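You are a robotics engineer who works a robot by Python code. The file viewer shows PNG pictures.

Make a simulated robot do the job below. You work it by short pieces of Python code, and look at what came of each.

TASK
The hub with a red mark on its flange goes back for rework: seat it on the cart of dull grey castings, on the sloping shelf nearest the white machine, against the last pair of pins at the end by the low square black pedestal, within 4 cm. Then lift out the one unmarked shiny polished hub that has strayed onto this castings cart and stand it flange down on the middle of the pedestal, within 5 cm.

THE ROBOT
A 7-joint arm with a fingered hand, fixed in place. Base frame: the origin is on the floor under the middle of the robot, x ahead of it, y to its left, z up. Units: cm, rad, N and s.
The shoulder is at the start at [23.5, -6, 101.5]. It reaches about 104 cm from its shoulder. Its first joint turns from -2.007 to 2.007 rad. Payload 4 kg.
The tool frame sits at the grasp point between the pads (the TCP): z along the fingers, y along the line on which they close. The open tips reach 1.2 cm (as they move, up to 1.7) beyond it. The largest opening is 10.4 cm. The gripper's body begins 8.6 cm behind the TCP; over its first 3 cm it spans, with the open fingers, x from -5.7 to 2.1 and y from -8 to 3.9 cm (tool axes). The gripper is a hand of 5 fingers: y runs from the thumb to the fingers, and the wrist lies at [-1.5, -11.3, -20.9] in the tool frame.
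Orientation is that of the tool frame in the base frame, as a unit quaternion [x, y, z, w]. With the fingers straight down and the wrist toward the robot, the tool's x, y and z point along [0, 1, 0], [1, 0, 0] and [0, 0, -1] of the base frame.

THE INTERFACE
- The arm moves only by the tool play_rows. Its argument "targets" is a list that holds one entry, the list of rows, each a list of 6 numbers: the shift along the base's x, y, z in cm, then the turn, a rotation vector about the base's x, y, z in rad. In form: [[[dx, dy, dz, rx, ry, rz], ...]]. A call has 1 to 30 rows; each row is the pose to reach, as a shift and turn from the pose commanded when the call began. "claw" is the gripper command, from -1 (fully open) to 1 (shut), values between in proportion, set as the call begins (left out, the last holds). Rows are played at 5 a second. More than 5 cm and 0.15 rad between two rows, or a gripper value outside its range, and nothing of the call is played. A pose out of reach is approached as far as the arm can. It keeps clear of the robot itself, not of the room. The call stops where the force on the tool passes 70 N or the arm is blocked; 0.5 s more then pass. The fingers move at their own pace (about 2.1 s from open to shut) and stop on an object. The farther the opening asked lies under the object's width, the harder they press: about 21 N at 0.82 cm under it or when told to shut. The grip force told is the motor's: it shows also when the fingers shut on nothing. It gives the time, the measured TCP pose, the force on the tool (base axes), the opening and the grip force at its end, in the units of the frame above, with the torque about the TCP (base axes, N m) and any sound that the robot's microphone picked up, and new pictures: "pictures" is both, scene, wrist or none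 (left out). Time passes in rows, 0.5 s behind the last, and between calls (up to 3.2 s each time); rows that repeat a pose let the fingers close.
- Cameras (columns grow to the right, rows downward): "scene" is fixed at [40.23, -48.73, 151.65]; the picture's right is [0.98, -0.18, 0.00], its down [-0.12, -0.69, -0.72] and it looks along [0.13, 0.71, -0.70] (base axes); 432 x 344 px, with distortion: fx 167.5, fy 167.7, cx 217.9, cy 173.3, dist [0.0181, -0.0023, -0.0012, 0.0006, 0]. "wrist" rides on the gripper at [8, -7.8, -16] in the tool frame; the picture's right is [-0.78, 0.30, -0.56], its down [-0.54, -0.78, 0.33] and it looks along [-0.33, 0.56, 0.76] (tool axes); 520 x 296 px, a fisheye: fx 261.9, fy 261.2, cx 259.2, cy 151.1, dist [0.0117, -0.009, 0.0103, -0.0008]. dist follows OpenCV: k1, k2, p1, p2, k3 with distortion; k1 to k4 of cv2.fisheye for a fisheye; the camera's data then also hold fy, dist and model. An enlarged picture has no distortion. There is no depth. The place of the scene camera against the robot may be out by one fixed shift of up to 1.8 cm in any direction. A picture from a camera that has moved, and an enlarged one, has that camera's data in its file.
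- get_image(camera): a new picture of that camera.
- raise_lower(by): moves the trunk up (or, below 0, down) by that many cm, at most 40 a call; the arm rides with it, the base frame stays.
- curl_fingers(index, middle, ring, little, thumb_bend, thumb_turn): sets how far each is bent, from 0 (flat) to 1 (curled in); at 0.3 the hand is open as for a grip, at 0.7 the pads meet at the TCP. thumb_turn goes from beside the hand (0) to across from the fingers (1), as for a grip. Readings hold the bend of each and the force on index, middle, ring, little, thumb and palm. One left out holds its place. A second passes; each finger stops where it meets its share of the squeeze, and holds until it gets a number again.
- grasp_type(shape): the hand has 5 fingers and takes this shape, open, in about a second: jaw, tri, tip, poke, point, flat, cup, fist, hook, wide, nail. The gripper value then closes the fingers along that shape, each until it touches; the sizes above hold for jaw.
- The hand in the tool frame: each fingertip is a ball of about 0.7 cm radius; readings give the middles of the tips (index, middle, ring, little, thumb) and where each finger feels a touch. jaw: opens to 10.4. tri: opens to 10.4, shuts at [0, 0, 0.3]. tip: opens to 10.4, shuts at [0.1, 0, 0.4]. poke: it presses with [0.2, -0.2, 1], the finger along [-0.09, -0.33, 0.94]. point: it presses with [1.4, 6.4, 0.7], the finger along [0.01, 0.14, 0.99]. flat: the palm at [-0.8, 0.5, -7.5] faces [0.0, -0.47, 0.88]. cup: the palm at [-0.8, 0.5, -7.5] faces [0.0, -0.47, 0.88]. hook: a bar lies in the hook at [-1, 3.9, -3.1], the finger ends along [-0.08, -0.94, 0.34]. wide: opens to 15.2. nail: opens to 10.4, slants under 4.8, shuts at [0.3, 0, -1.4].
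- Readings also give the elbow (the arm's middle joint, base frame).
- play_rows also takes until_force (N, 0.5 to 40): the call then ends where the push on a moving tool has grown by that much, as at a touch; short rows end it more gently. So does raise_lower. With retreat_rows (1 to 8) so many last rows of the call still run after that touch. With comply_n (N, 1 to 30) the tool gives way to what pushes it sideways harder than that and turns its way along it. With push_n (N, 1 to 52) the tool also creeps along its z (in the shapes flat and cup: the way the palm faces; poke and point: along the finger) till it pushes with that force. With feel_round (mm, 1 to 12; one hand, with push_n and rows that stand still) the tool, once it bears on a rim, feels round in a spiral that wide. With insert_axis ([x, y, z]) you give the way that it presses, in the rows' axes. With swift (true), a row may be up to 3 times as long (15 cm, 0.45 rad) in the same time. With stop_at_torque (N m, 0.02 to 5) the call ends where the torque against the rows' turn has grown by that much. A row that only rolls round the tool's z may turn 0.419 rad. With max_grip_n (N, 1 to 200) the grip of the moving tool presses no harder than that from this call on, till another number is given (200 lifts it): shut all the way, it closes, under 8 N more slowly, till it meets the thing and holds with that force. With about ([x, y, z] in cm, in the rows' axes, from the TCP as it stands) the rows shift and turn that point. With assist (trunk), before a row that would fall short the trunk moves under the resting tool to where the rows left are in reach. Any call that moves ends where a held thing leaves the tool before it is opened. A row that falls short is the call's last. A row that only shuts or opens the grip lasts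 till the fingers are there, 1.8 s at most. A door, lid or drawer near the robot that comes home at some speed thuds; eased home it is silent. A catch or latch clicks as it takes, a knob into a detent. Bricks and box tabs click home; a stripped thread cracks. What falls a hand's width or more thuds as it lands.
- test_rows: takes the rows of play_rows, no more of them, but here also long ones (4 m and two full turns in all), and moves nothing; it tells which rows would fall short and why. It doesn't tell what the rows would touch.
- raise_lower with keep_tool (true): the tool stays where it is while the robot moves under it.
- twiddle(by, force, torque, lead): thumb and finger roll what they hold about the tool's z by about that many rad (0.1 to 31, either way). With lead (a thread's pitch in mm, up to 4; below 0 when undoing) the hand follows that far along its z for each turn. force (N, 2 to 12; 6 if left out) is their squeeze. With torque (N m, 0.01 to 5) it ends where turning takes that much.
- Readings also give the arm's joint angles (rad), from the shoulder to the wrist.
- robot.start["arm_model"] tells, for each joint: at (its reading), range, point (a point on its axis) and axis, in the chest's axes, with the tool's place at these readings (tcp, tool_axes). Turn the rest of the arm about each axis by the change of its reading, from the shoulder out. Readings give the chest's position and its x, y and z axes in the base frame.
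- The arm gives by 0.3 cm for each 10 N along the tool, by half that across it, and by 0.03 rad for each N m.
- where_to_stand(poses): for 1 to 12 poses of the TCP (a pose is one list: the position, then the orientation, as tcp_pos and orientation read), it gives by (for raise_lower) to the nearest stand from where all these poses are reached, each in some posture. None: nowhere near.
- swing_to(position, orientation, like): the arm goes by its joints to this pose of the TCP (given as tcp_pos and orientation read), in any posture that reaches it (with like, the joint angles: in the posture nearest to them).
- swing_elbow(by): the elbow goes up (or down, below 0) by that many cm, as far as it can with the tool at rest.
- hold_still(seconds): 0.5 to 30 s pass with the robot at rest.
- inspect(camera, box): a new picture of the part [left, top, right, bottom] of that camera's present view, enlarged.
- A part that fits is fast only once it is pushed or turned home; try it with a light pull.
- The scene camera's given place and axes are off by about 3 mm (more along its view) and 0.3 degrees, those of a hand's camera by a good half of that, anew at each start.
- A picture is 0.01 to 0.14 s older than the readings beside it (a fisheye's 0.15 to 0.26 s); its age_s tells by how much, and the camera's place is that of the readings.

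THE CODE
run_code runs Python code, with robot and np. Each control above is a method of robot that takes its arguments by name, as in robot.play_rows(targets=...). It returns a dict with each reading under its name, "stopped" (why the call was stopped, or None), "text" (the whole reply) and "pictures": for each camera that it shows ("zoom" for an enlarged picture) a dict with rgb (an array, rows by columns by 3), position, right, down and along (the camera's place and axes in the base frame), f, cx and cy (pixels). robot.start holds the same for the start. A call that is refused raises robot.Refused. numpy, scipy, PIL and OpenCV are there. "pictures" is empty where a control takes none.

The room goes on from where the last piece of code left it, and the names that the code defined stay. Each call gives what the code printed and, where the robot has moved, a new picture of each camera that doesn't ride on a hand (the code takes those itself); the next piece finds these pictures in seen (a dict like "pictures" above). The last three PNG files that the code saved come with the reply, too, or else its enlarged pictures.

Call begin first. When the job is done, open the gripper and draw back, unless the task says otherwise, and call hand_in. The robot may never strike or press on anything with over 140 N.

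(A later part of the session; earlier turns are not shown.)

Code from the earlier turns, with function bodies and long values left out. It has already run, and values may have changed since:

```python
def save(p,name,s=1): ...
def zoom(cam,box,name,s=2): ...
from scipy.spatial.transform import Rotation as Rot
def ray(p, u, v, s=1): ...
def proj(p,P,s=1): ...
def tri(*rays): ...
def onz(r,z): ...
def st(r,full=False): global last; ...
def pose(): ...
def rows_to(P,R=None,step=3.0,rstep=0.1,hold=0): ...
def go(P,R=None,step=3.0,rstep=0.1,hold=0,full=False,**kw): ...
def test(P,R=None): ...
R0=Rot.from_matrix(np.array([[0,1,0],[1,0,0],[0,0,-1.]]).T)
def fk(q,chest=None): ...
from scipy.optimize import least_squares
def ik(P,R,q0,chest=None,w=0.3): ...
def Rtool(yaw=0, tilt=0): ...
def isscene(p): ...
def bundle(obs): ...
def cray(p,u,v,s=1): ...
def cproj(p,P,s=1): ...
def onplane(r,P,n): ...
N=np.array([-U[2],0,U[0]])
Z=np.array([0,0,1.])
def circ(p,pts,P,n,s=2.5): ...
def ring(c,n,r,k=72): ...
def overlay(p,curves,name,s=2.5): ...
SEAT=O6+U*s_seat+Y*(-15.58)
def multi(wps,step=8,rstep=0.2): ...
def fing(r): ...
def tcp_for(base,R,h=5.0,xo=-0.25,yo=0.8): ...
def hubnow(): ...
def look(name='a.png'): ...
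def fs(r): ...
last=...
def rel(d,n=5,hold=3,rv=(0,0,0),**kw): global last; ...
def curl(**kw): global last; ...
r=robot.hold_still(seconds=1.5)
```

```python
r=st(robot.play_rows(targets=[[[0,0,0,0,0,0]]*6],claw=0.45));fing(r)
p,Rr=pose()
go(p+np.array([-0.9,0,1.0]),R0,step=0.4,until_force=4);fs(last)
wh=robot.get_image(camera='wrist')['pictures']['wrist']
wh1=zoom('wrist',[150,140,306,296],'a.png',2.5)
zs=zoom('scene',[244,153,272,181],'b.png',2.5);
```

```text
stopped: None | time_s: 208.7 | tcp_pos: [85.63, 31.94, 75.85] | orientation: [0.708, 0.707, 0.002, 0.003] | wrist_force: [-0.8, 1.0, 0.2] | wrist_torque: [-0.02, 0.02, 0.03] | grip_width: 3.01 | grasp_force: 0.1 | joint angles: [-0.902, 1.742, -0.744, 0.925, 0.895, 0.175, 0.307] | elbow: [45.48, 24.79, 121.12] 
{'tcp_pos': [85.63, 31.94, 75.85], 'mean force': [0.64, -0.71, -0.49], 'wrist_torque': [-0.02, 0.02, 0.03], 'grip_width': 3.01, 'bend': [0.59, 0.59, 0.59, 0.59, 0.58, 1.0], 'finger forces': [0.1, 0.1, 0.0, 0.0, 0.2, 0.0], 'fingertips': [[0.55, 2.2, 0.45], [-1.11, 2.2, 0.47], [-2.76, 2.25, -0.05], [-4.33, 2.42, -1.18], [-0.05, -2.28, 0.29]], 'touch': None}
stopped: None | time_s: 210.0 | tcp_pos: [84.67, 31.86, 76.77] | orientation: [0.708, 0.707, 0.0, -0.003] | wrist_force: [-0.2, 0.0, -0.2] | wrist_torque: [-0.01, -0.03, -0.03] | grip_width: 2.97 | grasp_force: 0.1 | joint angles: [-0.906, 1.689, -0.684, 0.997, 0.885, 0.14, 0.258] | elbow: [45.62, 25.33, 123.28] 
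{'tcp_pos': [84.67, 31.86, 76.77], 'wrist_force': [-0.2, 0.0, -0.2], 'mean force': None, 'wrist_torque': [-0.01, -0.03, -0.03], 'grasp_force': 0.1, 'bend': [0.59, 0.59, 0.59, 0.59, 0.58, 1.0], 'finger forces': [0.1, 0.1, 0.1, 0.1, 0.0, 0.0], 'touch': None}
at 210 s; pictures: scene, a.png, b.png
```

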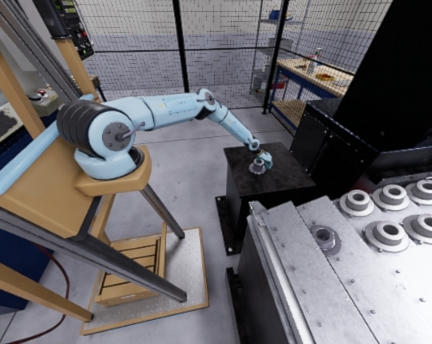

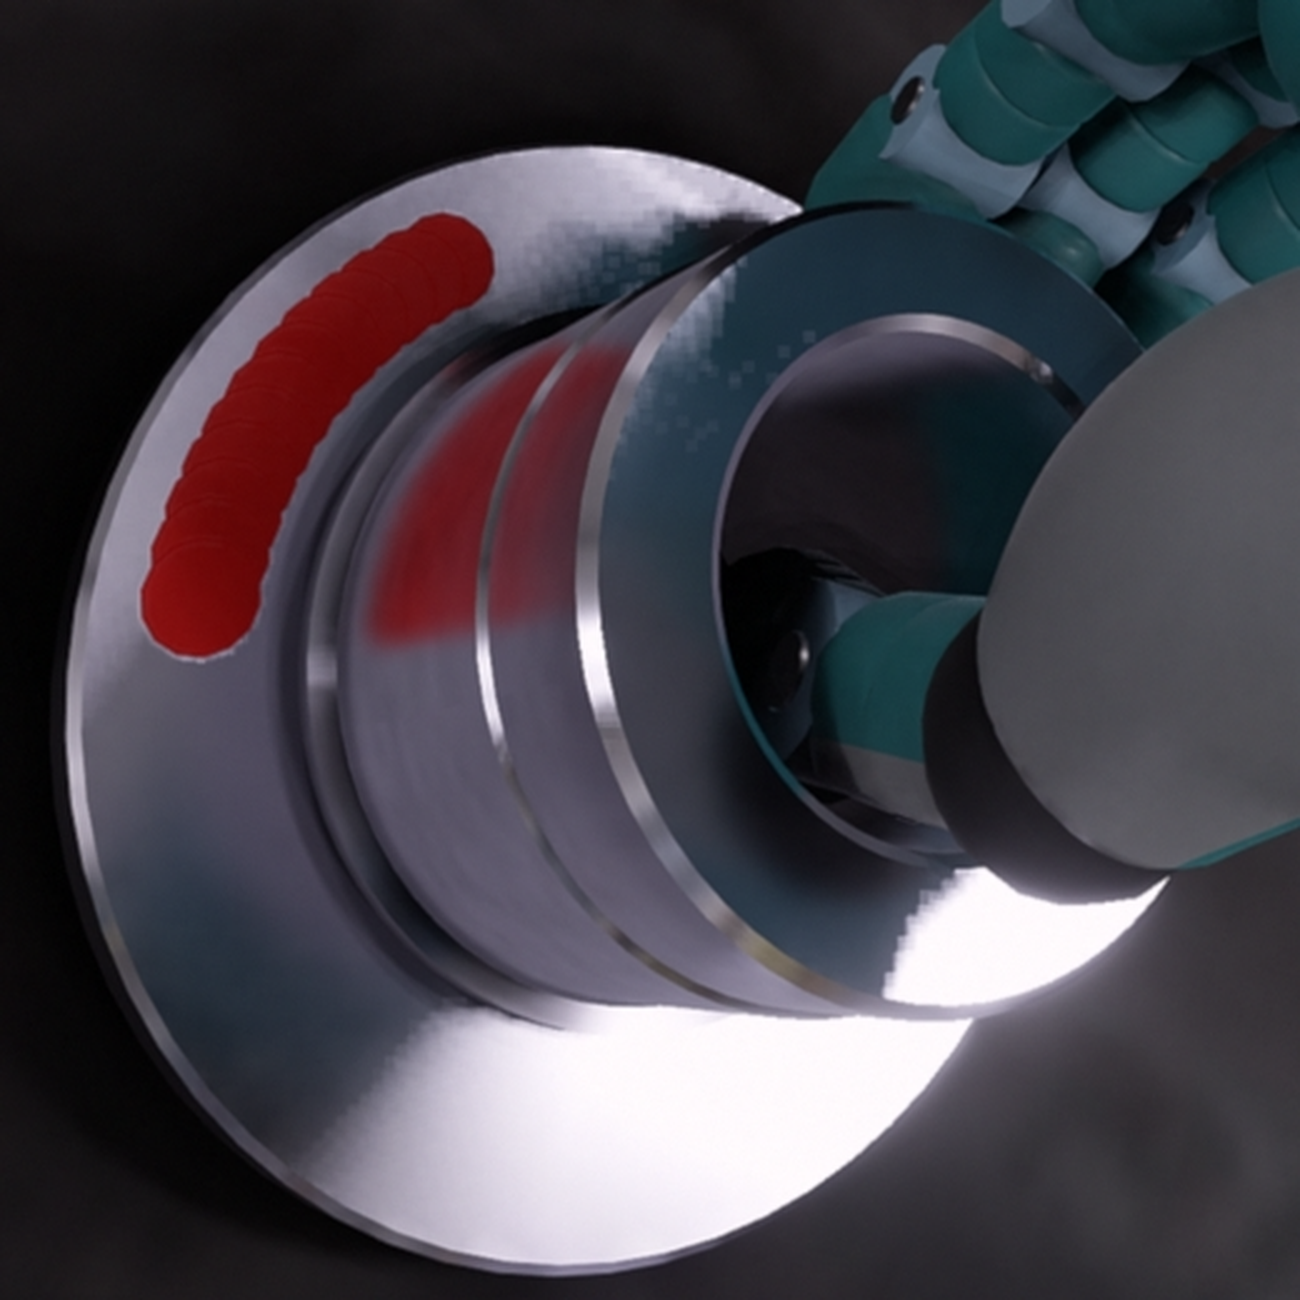

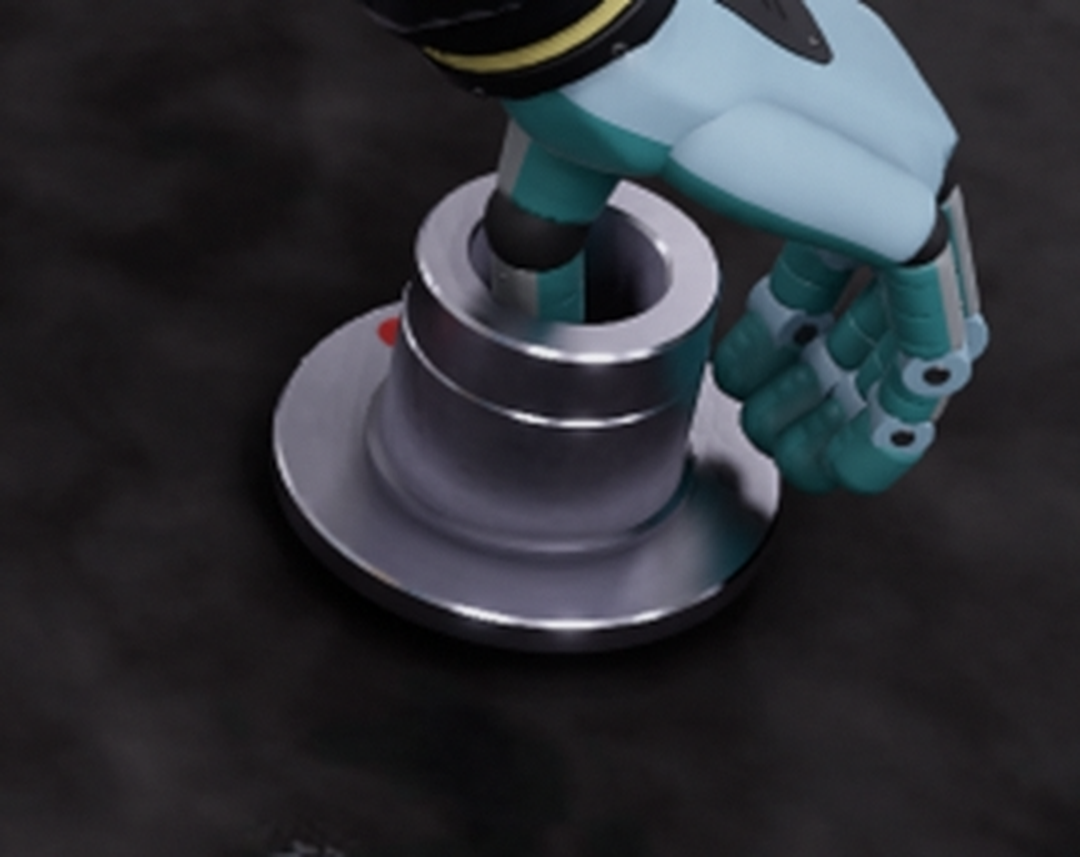

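```python
c1=circ(wh1,[(577,600),(890,201),(930,1018),(680,290),(690,920),(1140,345),(1160,895)],np.array([0,0,79.7]),Z);print(c1)
print('scene',circ(zs,[(415,255),(720,280),(580,362),(470,185)],np.array([0,0,79.7]),Z))
RED=c1[0].copy(); RED[2]=72.3
Pp=tcp_for(RED,R0,h=3.5,xo=0.1,yo=-2.6);print(Pp)
go(Pp,R0,step=0.4,until_force=4,claw=0.55);fs(last)
def firm():
    curl(index=0.9,middle=0.9,ring=0.9,thumb_bend=0.9,thumb_turn=1)
    r=robot.hold_still(seconds=1.0)
    for kw in (dict(middle=1),dict(ring=1),dict(index=1),dict(middle=1)):
        curl(**kw)
    r=robot.hold_still(seconds=1.0);st(r);fing(r)
firm()
```

```text
(array([82.34, 32.4 , 79.7 ]), np.float64(3.35), array([-0.04,  0.01, -0.04, -0.01,  0.07,  0.01, -0.01]))
scene (array([82.42, 32.58, 79.7 ]), np.float64(3.23), array([ 0.05,  0.02, -0.03, -0.04]))
[84.94 32.3  75.8 ]
stopped: None | time_s: 211.2 | tcp_pos: [85.04, 32.31, 75.89] | orientation: [0.708, 0.706, 0.002, 0.002] | wrist_force: [-0.5, 0.2, 0.9] | wrist_torque: [-0.03, 0.02, 0.02] | grip_width: 2.52 | grasp_force: 0.0 | joint angles: [-0.918, 1.737, -0.738, 0.944, 0.894, 0.168, 0.312] | elbow: [45.51, 25.17, 121.46] 
{'tcp_pos': [85.04, 32.31, 75.89], 'wrist_force': [-0.5, 0.2, 0.9], 'mean force': None, 'wrist_torque': [-0.03, 0.02, 0.02], 'grasp_force': 0.0, 'bend': [0.61, 0.61, 0.6, 0.61, 0.6, 1.0], 'finger forces': [0.1, 0.0, 0.1, 0.0, 0.0, 0.0], 'touch': None}
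{'index': 0.9, 'middle': 0.9, 'ring': 0.9, 'thumb_bend': 0.9, 'thumb_turn': 1}
{'tcp_pos': [84.8, 32.21, 75.68], 'wrist_force': [-2.8, -2.3, -0.6], 'mean force': [-2.7, -1.39, -0.09], 'wrist_torque': [0.09, 0.02, 0.18], 'grasp_force': 21.6, 'bend': [0.7, 0.71, 0.75, 0.61, 0.64, 1.0], 'finger forces': [8.0, 5.4, 7.1, 0.0, 22.3, 0.1], 'touch': [[0.67, 0.6, 0.23], [-0.96, 0.36, -0.15], [-2.18, -0.6, -0.44], None, [0.18, -0.53, 0.17]]}
{'middle': 1}
{'tcp_pos': [84.85, 32.18, 75.69], 'wrist_force': [-2.2, -3.8, -0.5], 'mean force': [-2.24, -3.42, 0.12], 'wrist_torque': [0.11, 0.0, 0.11], 'grasp_force': 25.6, 'bend': [0.7, 0.71, 0.75, 0.61, 0.64, 1.0], 'finger forces': [7.4, 9.5, 8.4, 0.0, 25.0, 0.1], 'touch': [[0.8, 0.52, 0.21], [-0.69, 0.36, 0.23], [-2.17, -0.75, -0.4], None, [0.12, -0.65, 0.1]]}
{'ring': 1}
{'tcp_pos': [84.85, 32.18, 75.69], 'wrist_force': [-1.8, -3.5, 1.0], 'mean force': [-1.61, -3.1, 0.01], 'wrist_torque': [0.08, -0.04, 0.1], 'grasp_force': 25.6, 'bend': [0.7, 0.71, 0.75, 0.61, 0.64, 1.0], 'finger forces': [7.4, 9.5, 8.8, 0.0, 25.1, 0.1], 'touch': [[0.86, 0.6, 0.18], [-0.64, 0.36, 0.19], [-2.22, -0.64, -0.41], None, [0.07, -0.67, 0.08]]}
{'index': 1}
{'tcp_pos': [84.87, 32.21, 75.54], 'wrist_force': [-1.8, -3.0, -0.1], 'mean force': [-1.51, -3.09, 0.11], 'wrist_torque': [0.1, 0.0, 0.2], 'grasp_force': 26.7, 'bend': [0.7, 0.71, 0.75, 0.61, 0.64, 1.0], 'finger forces': [8.2, 9.3, 9.9, 0.1, 25.6, 0.1], 'touch': [[0.73, 0.54, 0.21], [-0.64, 0.45, 0.18], [-2.19, -0.67, -0.44], None, [0.18, -0.64, 0.03]]}
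{'middle': 1}
{'tcp_pos': [84.87, 32.21, 75.54], 'wrist_force': [-1.8, -3.1, -0.2], 'mean force': [-1.07, -3.04, -0.08], 'wrist_torque': [0.07, -0.01, 0.15], 'grasp_force': 26.5, 'bend': [0.7, 0.71, 0.75, 0.61, 0.63, 1.0], 'finger forces': [8.2, 9.2, 9.9, 0.0, 25.4, 0.0], 'touch': [[0.68, 0.47, 0.18], [-0.72, 0.34, 0.09], [-2.25, -0.76, -0.32], None, [0.01, -0.58, 0.11]]}
stopped: None | time_s: 218.0 | tcp_pos: [84.87, 32.21, 75.54] | orientation: [0.707, 0.707, 0.001, 0.001] | wrist_force: [-1.0, -2.6, 0.5] | wrist_torque: [0.09, -0.02, 0.14] | grip_width: 0.61 | grasp_force: 26.4 | joint angles: [-0.911, 1.735, -0.724, 0.946, 0.892, 0.159, 0.298] | elbow: [45.42, 25.28, 121.61] 
{'tcp_pos': [84.87, 32.21, 75.54], 'mean force': [-1.19, -3.18, 0.2], 'wrist_torque': [0.09, -0.02, 0.14], 'grip_width': 0.61, 'bend': [0.7, 0.71, 0.75, 0.61, 0.63, 1.0], 'finger forces': [8.2, 9.2, 10.0, 0.0, 25.3, 0.0], 'fingertips': [[0.71, 1.08, 0.16], [-0.9, 0.81, -0.11], [-2.62, -0.29, -0.89], [-4.22, 2.06, -1.1], [0.23, -0.98, 0.1]], 'touch': [[0.72, 0.47, 0.29], [-0.67, 0.35, 0.1], [-2.25, -0.7, -0.34], None, [0.15, -0.6, 0.1]]}
at 218 s; pictures: scene
```

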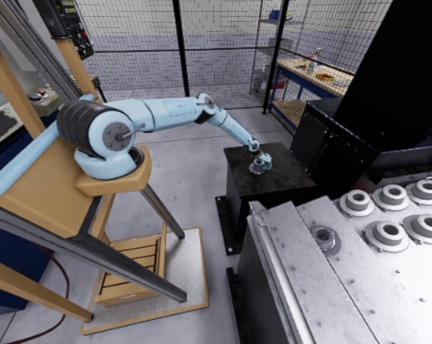

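```python
p_g,R_g=pose()
HUB_T=R_g.inv().apply(RED-p_g); AX_T=R_g.inv().apply(Z);print(HUB_T,AX_T)
for i in range(6):
    rel([0,0,0.5],n=3,hold=3)
zoom('scene',[240,143,276,179],'b.png',2.5);wg=look()
```

```text
[ 0.19 -2.54  3.23] [ 0.  0. -1.]
{'tcp_pos': [84.97, 32.25, 76.03], 'wrist_force': [-0.6, -0.4, -9.0], 'mean force': [-1.14, -1.73, -9.04], 'wrist_torque': [0.08, -0.08, 0.12], 'grasp_force': 23.8, 'bend': [0.7, 0.71, 0.75, 0.61, 0.63, 1.0], 'finger forces': [7.3, 8.4, 7.5, 0.0, 24.0, 0.0], 'touch': [[0.66, 0.45, 0.19], [-0.7, 0.39, 0.27], [-2.15, -0.73, -0.33], None, [0.04, -0.63, 0.04]]}
{'tcp_pos': [85.09, 32.36, 76.78], 'wrist_force': [-1.6, -0.4, -12.9], 'mean force': [-1.17, -0.69, -12.33], 'wrist_torque': [0.0, -0.18, 0.05], 'grasp_force': 22.9, 'bend': [0.7, 0.71, 0.76, 0.61, 0.63, 1.0], 'finger forces': [6.8, 9.2, 5.8, 0.0, 25.0, 0.0], 'touch': [[0.72, 0.51, 0.17], [-0.61, 0.38, 0.55], [-2.11, -0.88, -0.49], None, [0.05, -0.66, 0.03]]}
{'tcp_pos': [84.92, 32.27, 77.35], 'wrist_force': [-0.8, -0.7, -13.7], 'mean force': [-0.85, -0.52, -13.69], 'wrist_torque': [-0.05, -0.22, 0.03], 'grasp_force': 24.5, 'bend': [0.71, 0.72, 0.77, 0.61, 0.63, 1.0], 'finger forces': [6.9, 9.0, 7.0, 0.0, 26.5, 0.0], 'touch': [[0.71, 0.52, 0.19], [-0.49, 0.25, 0.56], [-2.04, -1.2, -0.73], None, [0.11, -0.85, -0.04]]}
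{'tcp_pos': [85.01, 32.3, 77.64], 'wrist_force': [-0.3, 0.5, -15.8], 'mean force': [-0.19, 0.33, -17.04], 'wrist_torque': [-0.07, -0.45, 0.0], 'grasp_force': 27.5, 'bend': [0.7, 0.71, 0.77, 0.61, 0.63, 1.0], 'finger forces': [7.7, 11.3, 5.9, 0.1, 29.6, 0.0], 'touch': [[0.72, 0.47, 0.23], [-0.5, 0.39, 0.41], [-2.12, -1.19, -0.7], None, [0.11, -0.84, 0.07]]}
{'tcp_pos': [85.08, 32.47, 78.17], 'wrist_force': [0.4, -0.1, -17.8], 'mean force': [-0.02, -0.51, -18.13], 'wrist_torque': [-0.11, -0.52, 0.01], 'grasp_force': 27.9, 'bend': [0.7, 0.71, 0.77, 0.61, 0.63, 1.0], 'finger forces': [7.8, 11.5, 6.2, 0.0, 30.3, 0.0], 'touch': [[0.66, 0.48, 0.23], [-0.58, 0.46, 0.5], [-2.07, -1.19, -0.7], None, [0.04, -0.84, 0.02]]}
{'tcp_pos': [85.04, 32.27, 78.65], 'wrist_force': [0.8, -0.4, -18.7], 'mean force': [-0.07, 0.41, -17.77], 'wrist_torque': [-0.1, -0.49, -0.01], 'grasp_force': 27.8, 'bend': [0.7, 0.71, 0.77, 0.61, 0.63, 1.0], 'finger forces': [7.8, 11.3, 6.4, 0.1, 30.4, 0.0], 'touch': [[0.76, 0.56, 0.14], [-0.5, 0.41, 0.55], [-2.12, -1.17, -0.71], None, [0.09, -0.77, 0.03]]}
at 226 s; pictures: scene, b.png, a.png
```

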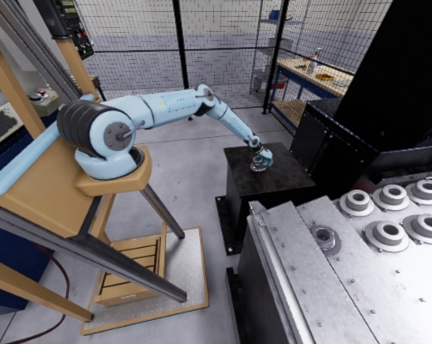

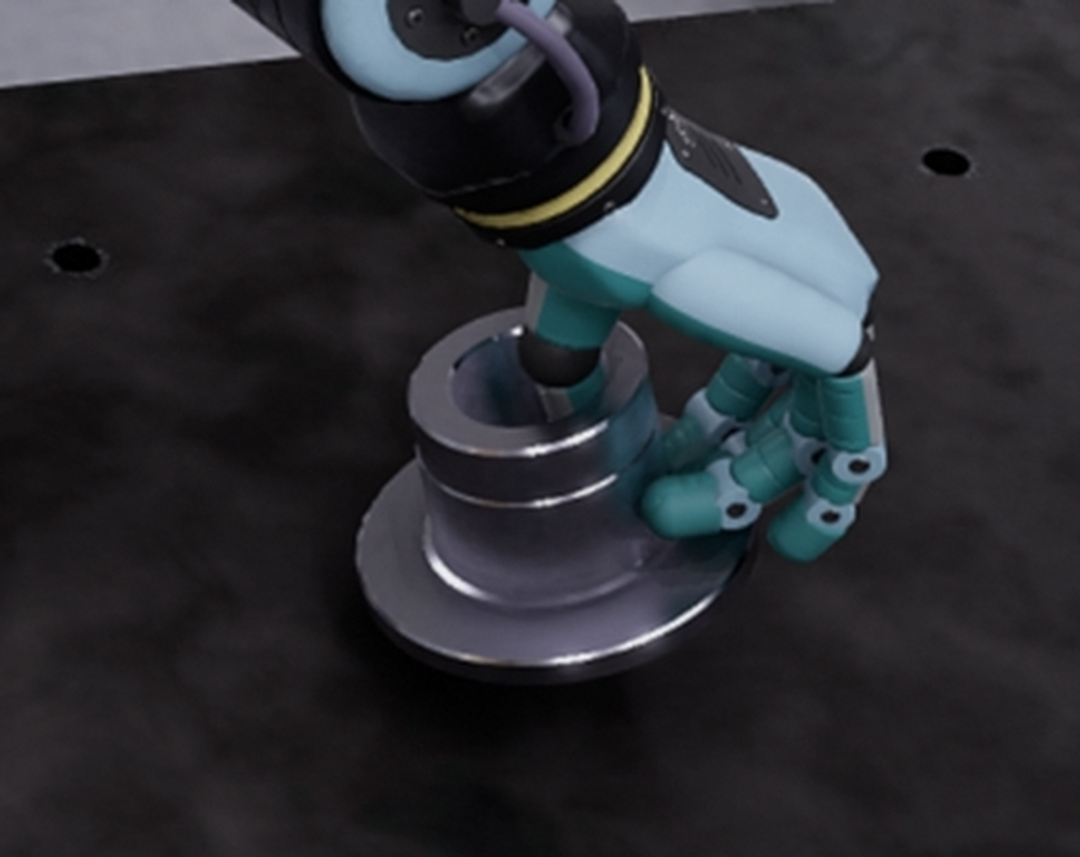

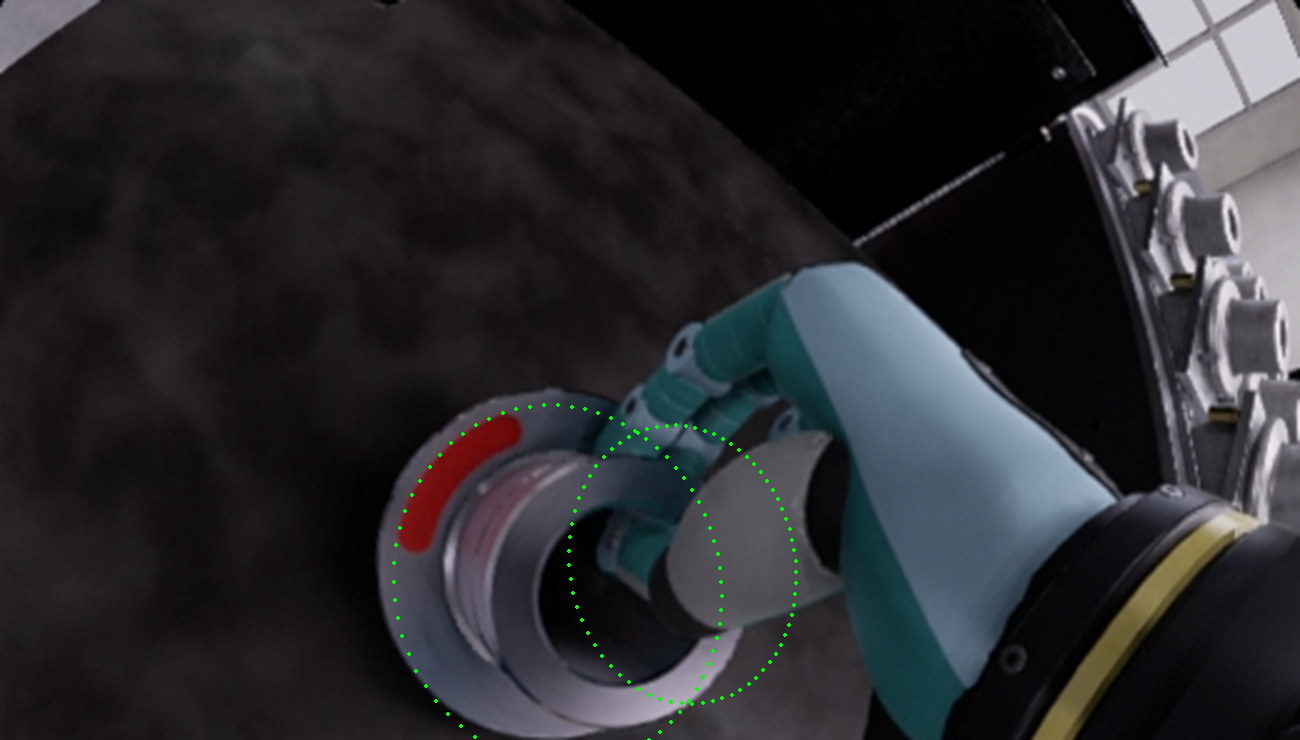

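```python
rel([0,0,1.5],n=6,hold=3)
r=robot.hold_still(seconds=4);st(r);fing(r)
wk=zoom('wrist',[140,140,310,296],'a.png',2.5)
zk=zoom('scene',[244,149,272,177],'b.png',2.5);
```

```text
{'tcp_pos': [85.06, 32.41, 80.37], 'wrist_force': [-0.2, 0.7, -18.1], 'mean force': [-0.48, 0.08, -17.37], 'wrist_torque': [-0.13, -0.44, 0.01], 'grasp_force': 28.4, 'bend': [0.7, 0.71, 0.77, 0.61, 0.63, 1.0], 'finger forces': [8.0, 11.2, 6.8, 0.0, 30.5, 0.0], 'touch': [[0.73, 0.44, 0.23], [-0.45, 0.38, 0.43], [-2.11, -1.2, -0.65], None, [0.06, -0.86, -0.04]]}
stopped: None | time_s: 231.9 | tcp_pos: [85.06, 32.43, 80.38] | orientation: [0.707, 0.707, 0.0, 0.003] | wrist_force: [-0.2, -0.1, -17.7] | wrist_torque: [-0.08, -0.49, -0.02] | grip_width: 0.74 | grasp_force: 27.4 | joint angles: [-0.923, 1.611, -0.672, 1.072, 0.86, 0.138, 0.239] | elbow: [45.69, 26.3, 126.75] 
{'tcp_pos': [85.06, 32.43, 80.38], 'mean force': [0.06, 0.01, -17.75], 'wrist_torque': [-0.08, -0.49, -0.02], 'grip_width': 0.74, 'bend': [0.7, 0.71, 0.77, 0.61, 0.63, 1.0], 'finger forces': [8.1, 11.1, 6.4, 0.1, 30.4, 0.0], 'fingertips': [[0.73, 1.01, 0.05], [-0.94, 0.73, -0.24], [-2.39, -0.72, -1.27], [-4.22, 2.06, -1.1], [0.18, -1.24, 0.15]], 'touch': [[0.74, 0.47, 0.25], [-0.47, 0.39, 0.44], [-2.02, -1.24, -0.72], None, [0.13, -0.73, 0.04]]}
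at 232 s; pictures: scene, a.png, b.png
```

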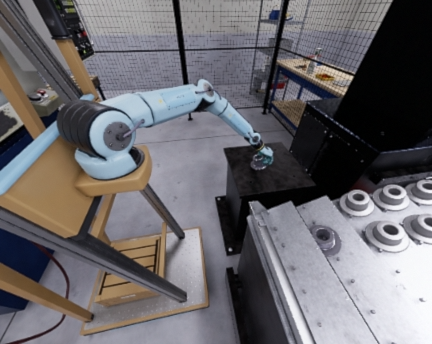

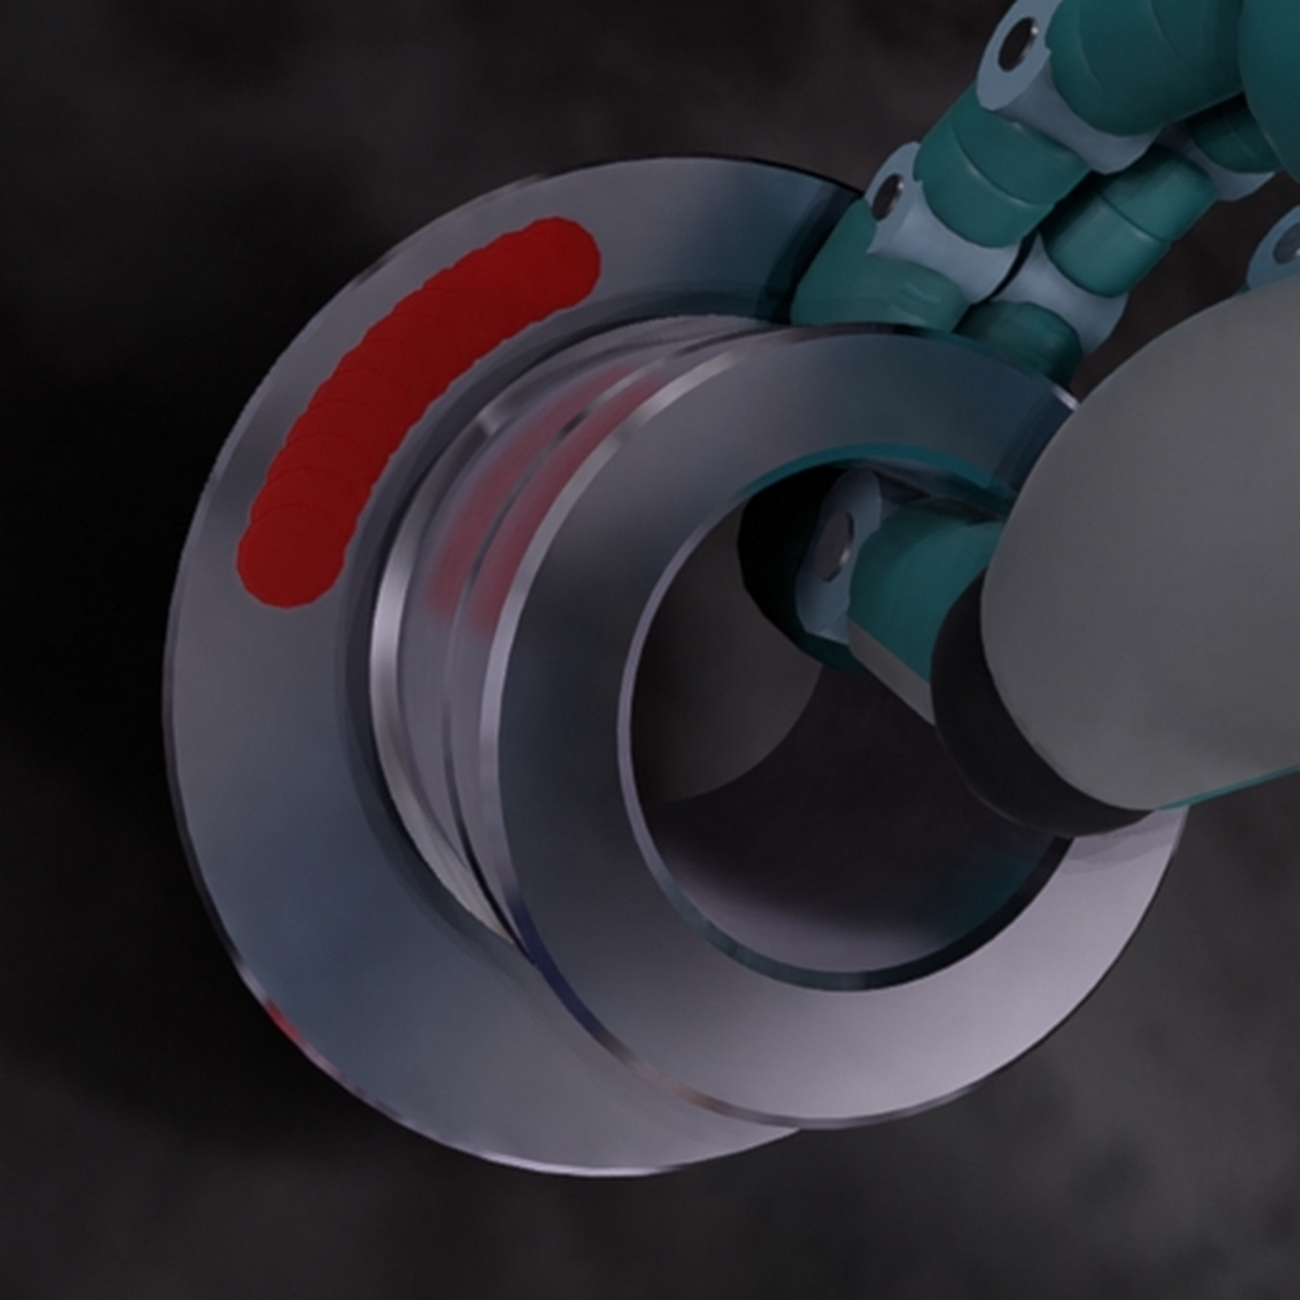

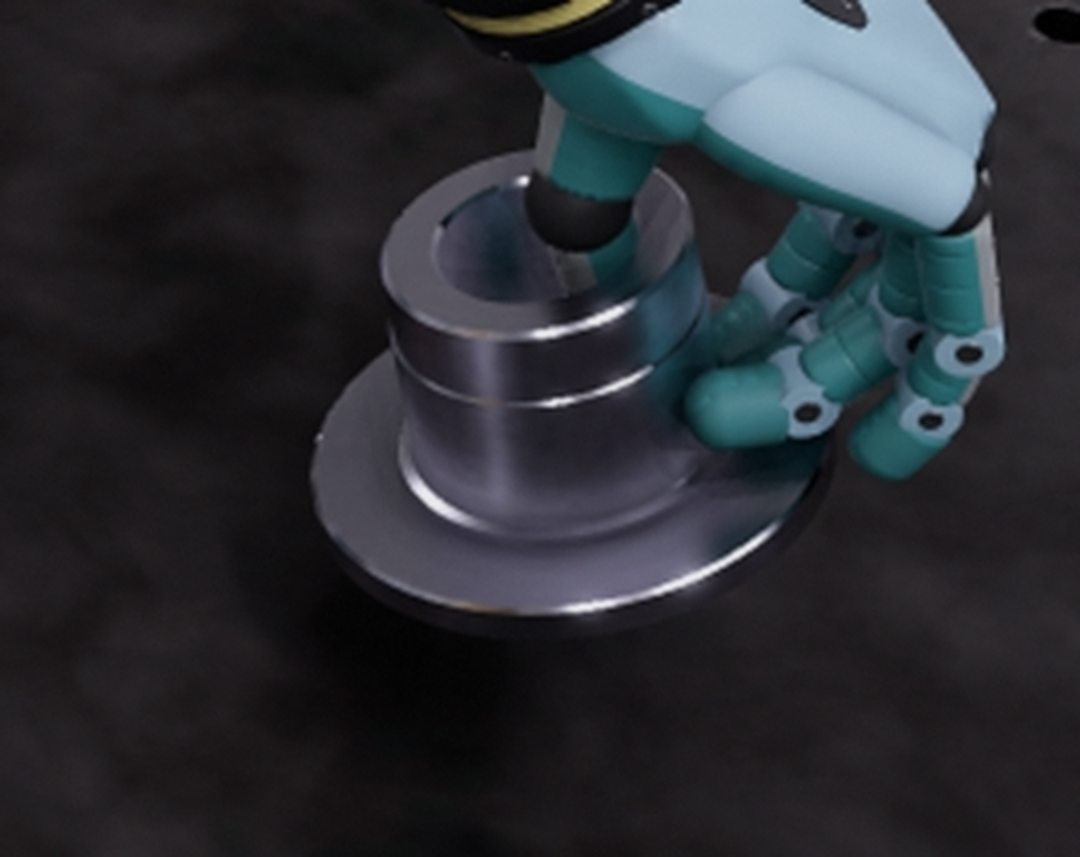

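```python
def fithub(items,b0,a0):
    # items: (picture, height, radius, [pixels])
    RY=[(cray(p,u,v,2.5),h,r) for p,h,r,pts in items for u,v in pts]
    def un(x): return x[:3],Rot.from_rotvec([x[3],x[4],0]).apply(a0)
    def f(x):
        b,a=un(x); return [np.linalg.norm(onplane(ry,b+a*h,a)-(b+a*h))-r for ry,h,r in RY]
    s=least_squares(f,np.r_[b0,0,0],loss='soft_l1',f_scale=0.1); b,a=un(s.x)
    print('fit',b,a,'tilt',round(np.degrees(np.arccos(a[2])),1),'res',np.round(s.fun,2)); return b,a
b,a=fithub([(wk,7.4,3.32,[(478,750),(560,480),(700,360),(860,323),(1075,398),(570,1010),(830,1129),(1060,1030),(1188,815)]),
 (wk,1.55,5.66,[(164,700),(240,415),(450,215),(690,153),(860,188),(250,980),(440,1142),(620,1176),(795,1131)]),
 (zk,7.4,3.32,[(381,265),(440,178),(520,152),(515,340),(640,297),(694,225)]),
 (zk,1.55,5.66,[(311,470),(380,358),(400,585),(540,614),(720,568),(800,500)])],*hubnow())
p,Rr=pose(); HUB_T=Rr.inv().apply(b-p); AX_T=Rr.inv().apply(a); print(HUB_T,AX_T)
wg=look()
def align(a,b):
    v=np.cross(a,b); return Rot.from_rotvec(v/np.linalg.norm(v)*np.arctan2(np.linalg.norm(v),a@b))
Rs=align(a,N)*Rr; print(np.degrees((Rs*R0.inv()).as_rotvec()), SEAT-Rs.apply(HUB_T))
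```

```text
fit [83.21 32.59 76.34] [-0.26  0.1   0.96] tilt 16.4 res [-0.03  0.   -0.03 -0.08 -0.04 -0.02  0.   -0.   -0.02  0.03  0.05  0.01  0.03  0.08  0.02  0.07  0.08  0.02 -0.1  -0.14 -0.24  0.14 -0.02  0.01
 -0.07 -0.02 -0.24 -0.15 -0.11 -0.14]
[ 0.18 -1.87  4.03] [ 0.1  -0.26 -0.96]
[ 5.2  -9.3   2.43] [ 74.26 -16.07  96.53]
at 232 s; pictures: a.png
```

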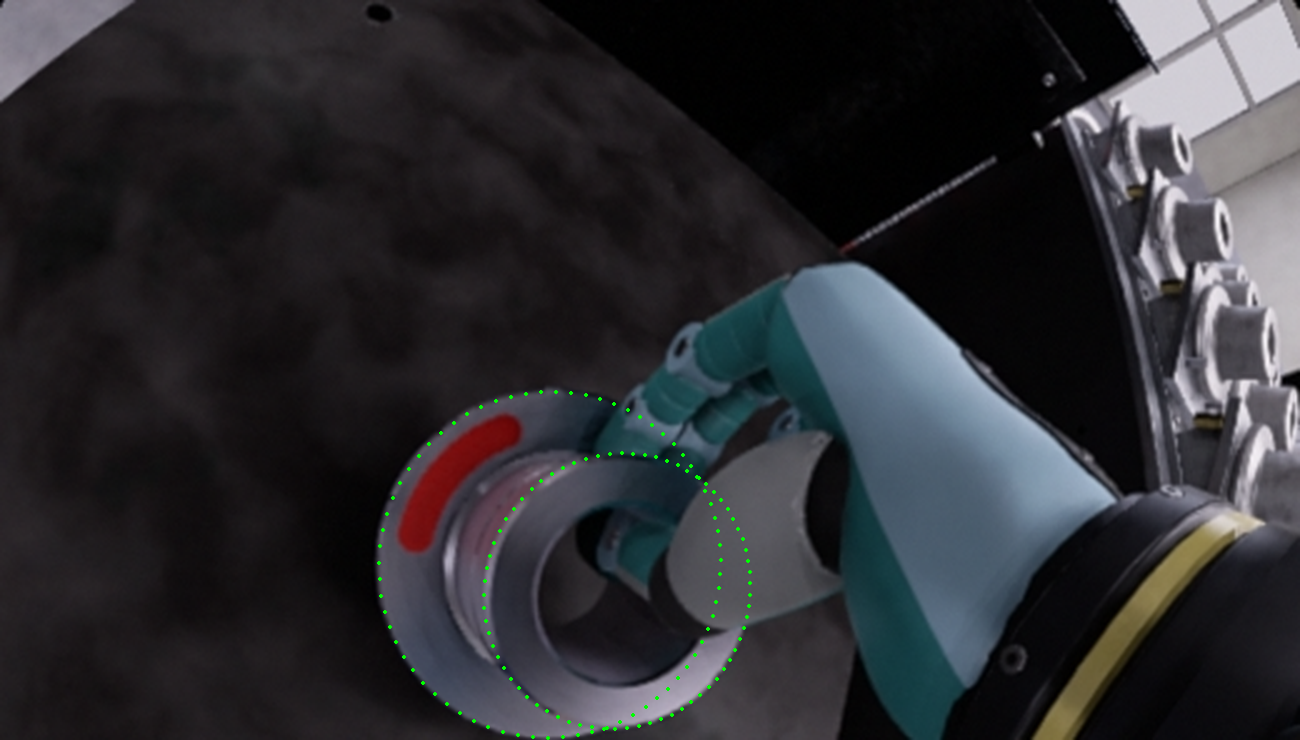

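```python
def smooth(P,R=None,n=20,hold=2,**kw):
    global last
    p0,Rr0=pose(); d=np.array(P,float)-p0
    rv=np.zeros(3) if R is None else (R*Rr0.inv()).as_rotvec()
    v=np.r_[d,rv]; t=np.arange(1,n+1)/n; s=0.5-0.5*np.cos(np.pi*t)
    rows=[list(map(float,v*x)) for x in s]+[list(map(float,v))]*hold
    r=robot.play_rows(targets=[rows],**kw); last=r
    if r['stopped'] or 'out of reach' in r['text']: print(r['text'])
    print(r['joint angles']); fs(r); return r
Rc=Rot.from_euler('y',-10,degrees=True)*Rs
p,Rr=pose()
print(robot.test_rows(targets=[multi([(p+Z*2.5,Rc),([80,25,108],Rc),([77,-15.8,108],Rc),(SEAT+N*4-Rs.apply(HUB_T),Rs),(SEAT-Rs.apply(HUB_T),Rs)],step=5)])['text'])
smooth(p+Z*2.5,Rc,n=20,hold=4)
wg=look(); zoom('scene',[240,143,276,179],'b.png',2.5);
```

```text
every row is in reach
fingertips at the last pose, as now bent (base frame): [[75.2, -15.4, 96.6], [75.0, -17.2, 96.7], [73.3, -18.8, 97.4], [76.3, -20.5, 97.6], [73.0, -16.0, 96.2]]
[-0.866, 1.51, -0.401, 1.307, 0.684, -0.482, 0.232]
{'tcp_pos': [85.12, 32.39, 82.85], 'wrist_force': [0.5, 0.0, -18.1], 'mean force': [0.24, -0.45, -17.72], 'wrist_torque': [-0.09, -0.46, -0.01], 'grasp_force': 29.2, 'bend': [0.71, 0.72, 0.78, 0.61, 0.62, 1.0], 'finger forces': [6.8, 6.2, 11.8, 0.1, 32.7, 0.0], 'touch': [[0.72, 0.4, 0.2], [-0.76, 0.17, 0.39], [-2.0, -1.3, -0.85], None, [0.03, -0.92, -0.03]]}
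at 237 s; pictures: scene, a.png, b.png
```

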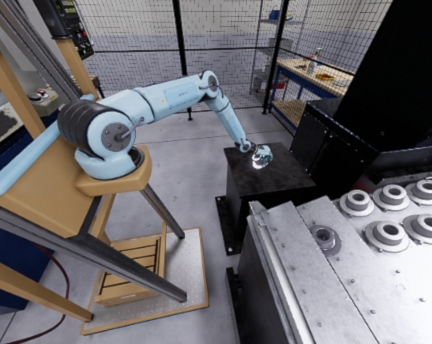

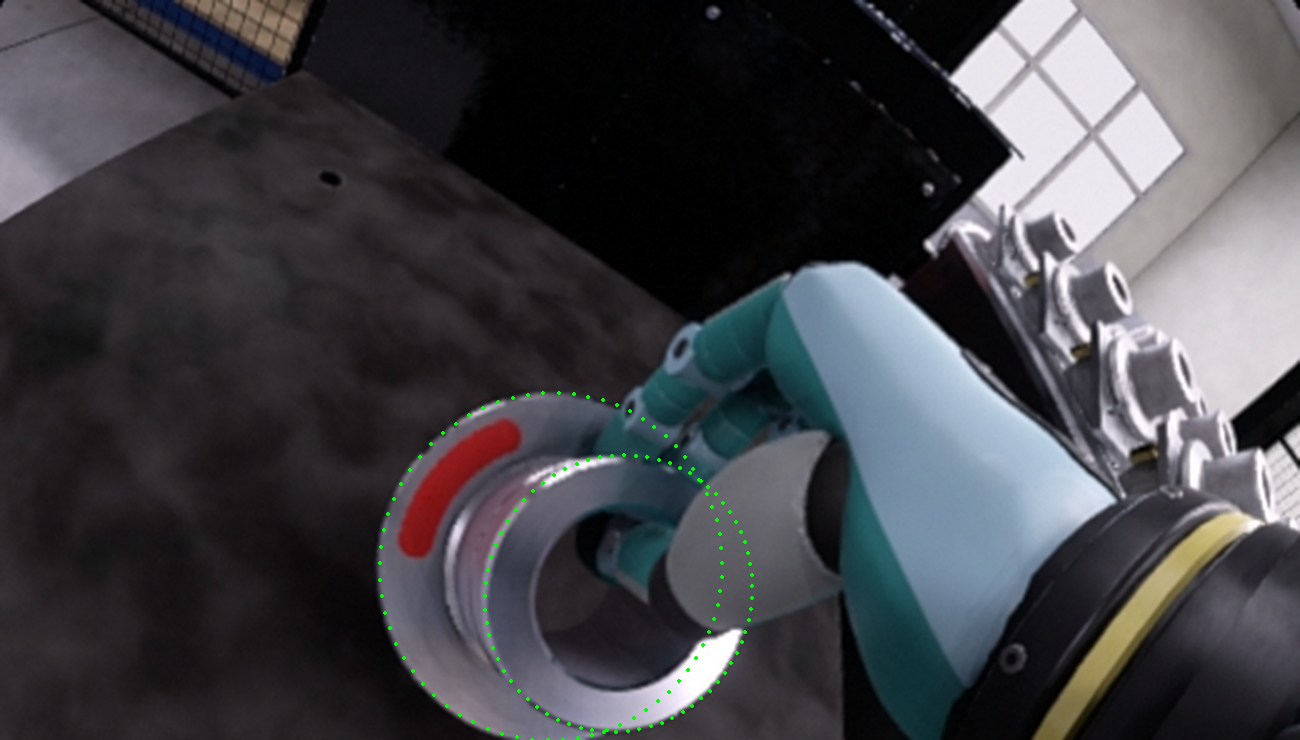

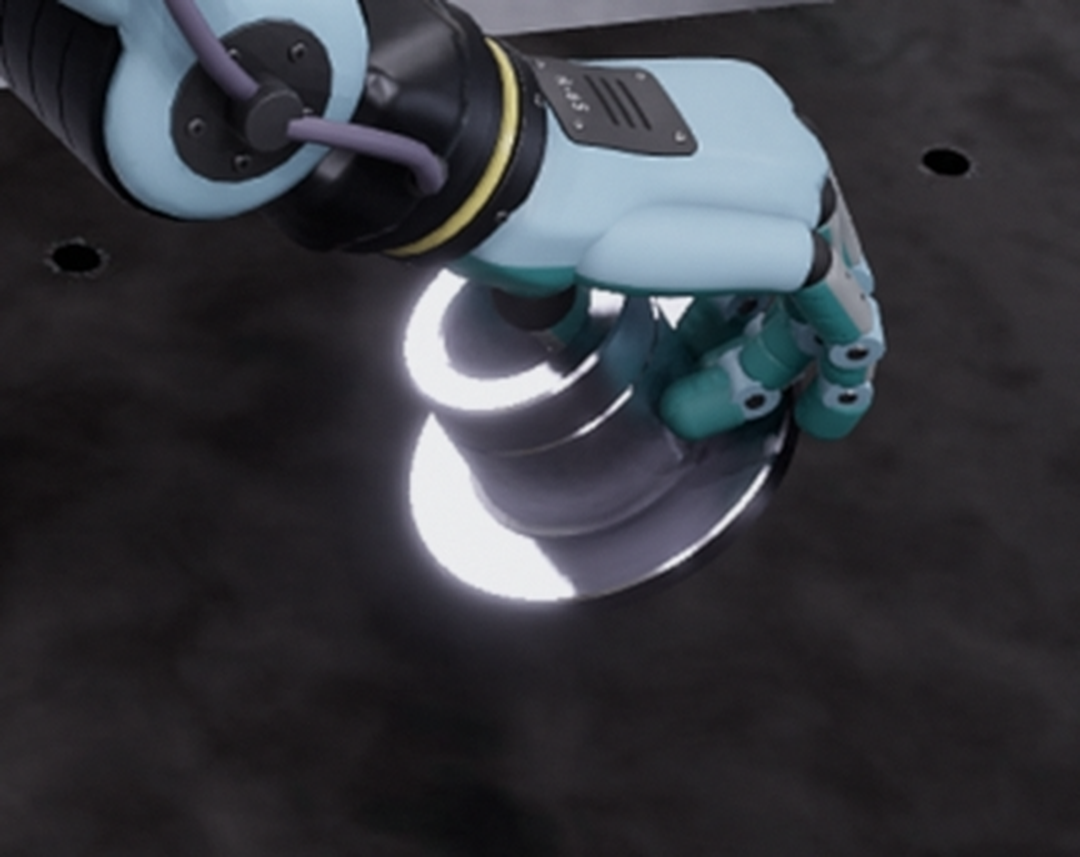

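```python
smooth([80,24,107],Rc,n=28,hold=2)
wg=look()
```

```text
[-0.855, 0.904, -0.417, 1.936, 0.361, -0.543, 0.318]
{'tcp_pos': [79.92, 23.88, 106.87], 'wrist_force': [-0.5, -0.4, -17.3], 'mean force': [0.11, 0.07, -17.86], 'wrist_torque': [-0.05, -0.43, 0.01], 'grasp_force': 28.3, 'bend': [0.71, 0.72, 0.78, 0.61, 0.62, 1.0], 'finger forces': [7.0, 5.7, 11.2, 0.1, 32.7, 0.1], 'touch': [[0.7, 0.29, 0.21], [-0.73, 0.17, 0.42], [-2.0, -1.31, -0.8], None, [0.02, -0.98, -0.01]]}
at 244 s; pictures: scene, a.png
```

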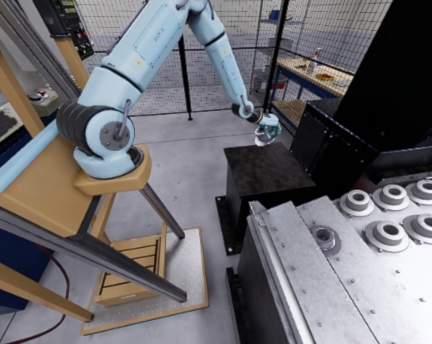

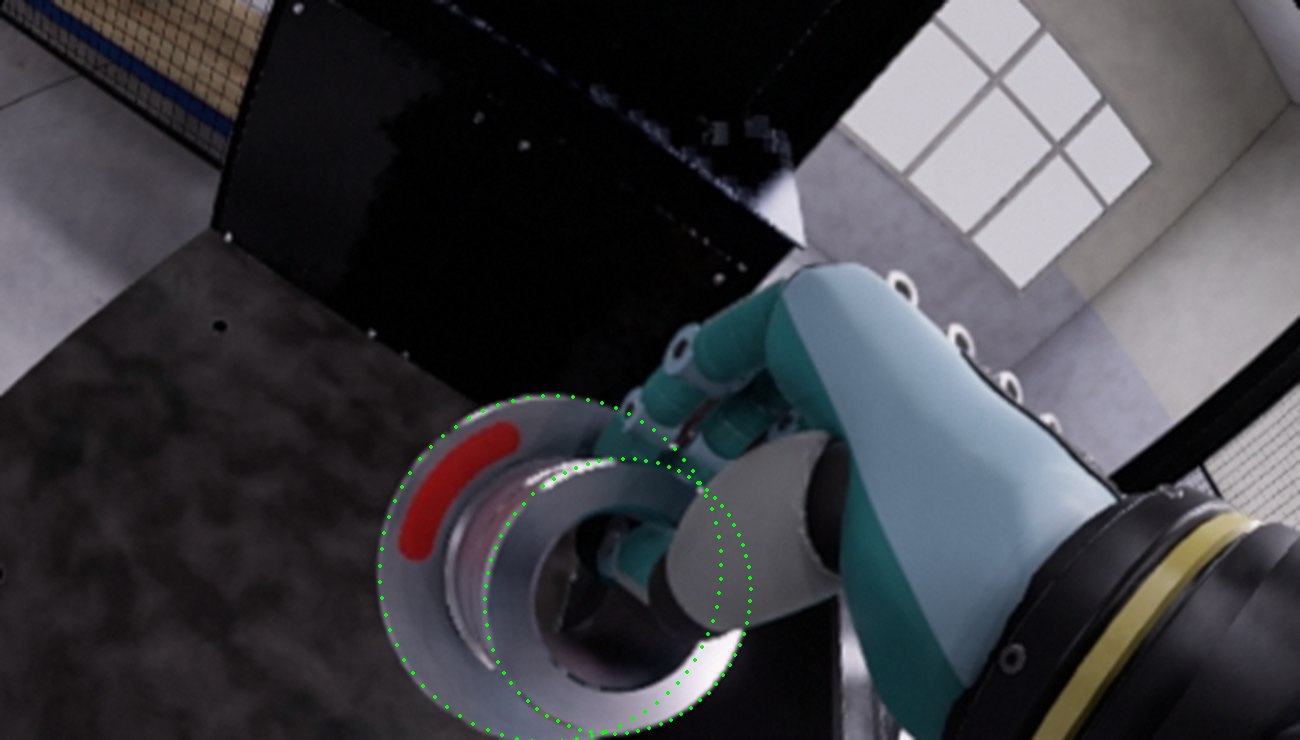

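```python
smooth([75.5,-15.8,106.5],Rc,n=29,hold=1)
r=robot.hold_still(seconds=0.6);last=r;fs(r)
wg=look()
zk=zoom('scene',[250,160,340,250],'b.png',2.5);
```

```text
[-0.065, 0.852, -0.463, 2.211, -0.581, -1.03, 0.529]
{'tcp_pos': [75.6, -15.88, 106.51], 'wrist_force': [-0.7, 0.1, -17.9], 'mean force': None, 'wrist_torque': [-0.05, -0.43, 0.0], 'grasp_force': 29.0, 'bend': [0.71, 0.72, 0.78, 0.61, 0.62, 1.0], 'finger forces': [7.1, 5.6, 11.1, 0.1, 32.7, 0.0], 'touch': [[0.7, 0.3, 0.23], [-0.84, 0.08, 0.38], [-2.11, -1.33, -0.9], None, [0.0, -0.97, 0.04]]}
{'tcp_pos': [75.59, -15.86, 106.55], 'wrist_force': [-0.1, -0.3, -17.6], 'mean force': [-0.26, -0.16, -17.63], 'wrist_torque': [-0.11, -0.43, -0.01], 'grasp_force': 28.5, 'bend': [0.71, 0.72, 0.78, 0.61, 0.62, 1.0], 'finger forces': [7.1, 5.7, 11.1, 0.0, 32.7, 0.1], 'touch': [[0.7, 0.31, 0.19], [-0.72, 0.11, 0.43], [-2.13, -1.34, -0.78], None, [-0.06, -0.99, -0.04]]}
at 251 s; pictures: scene, a.png, b.png
```

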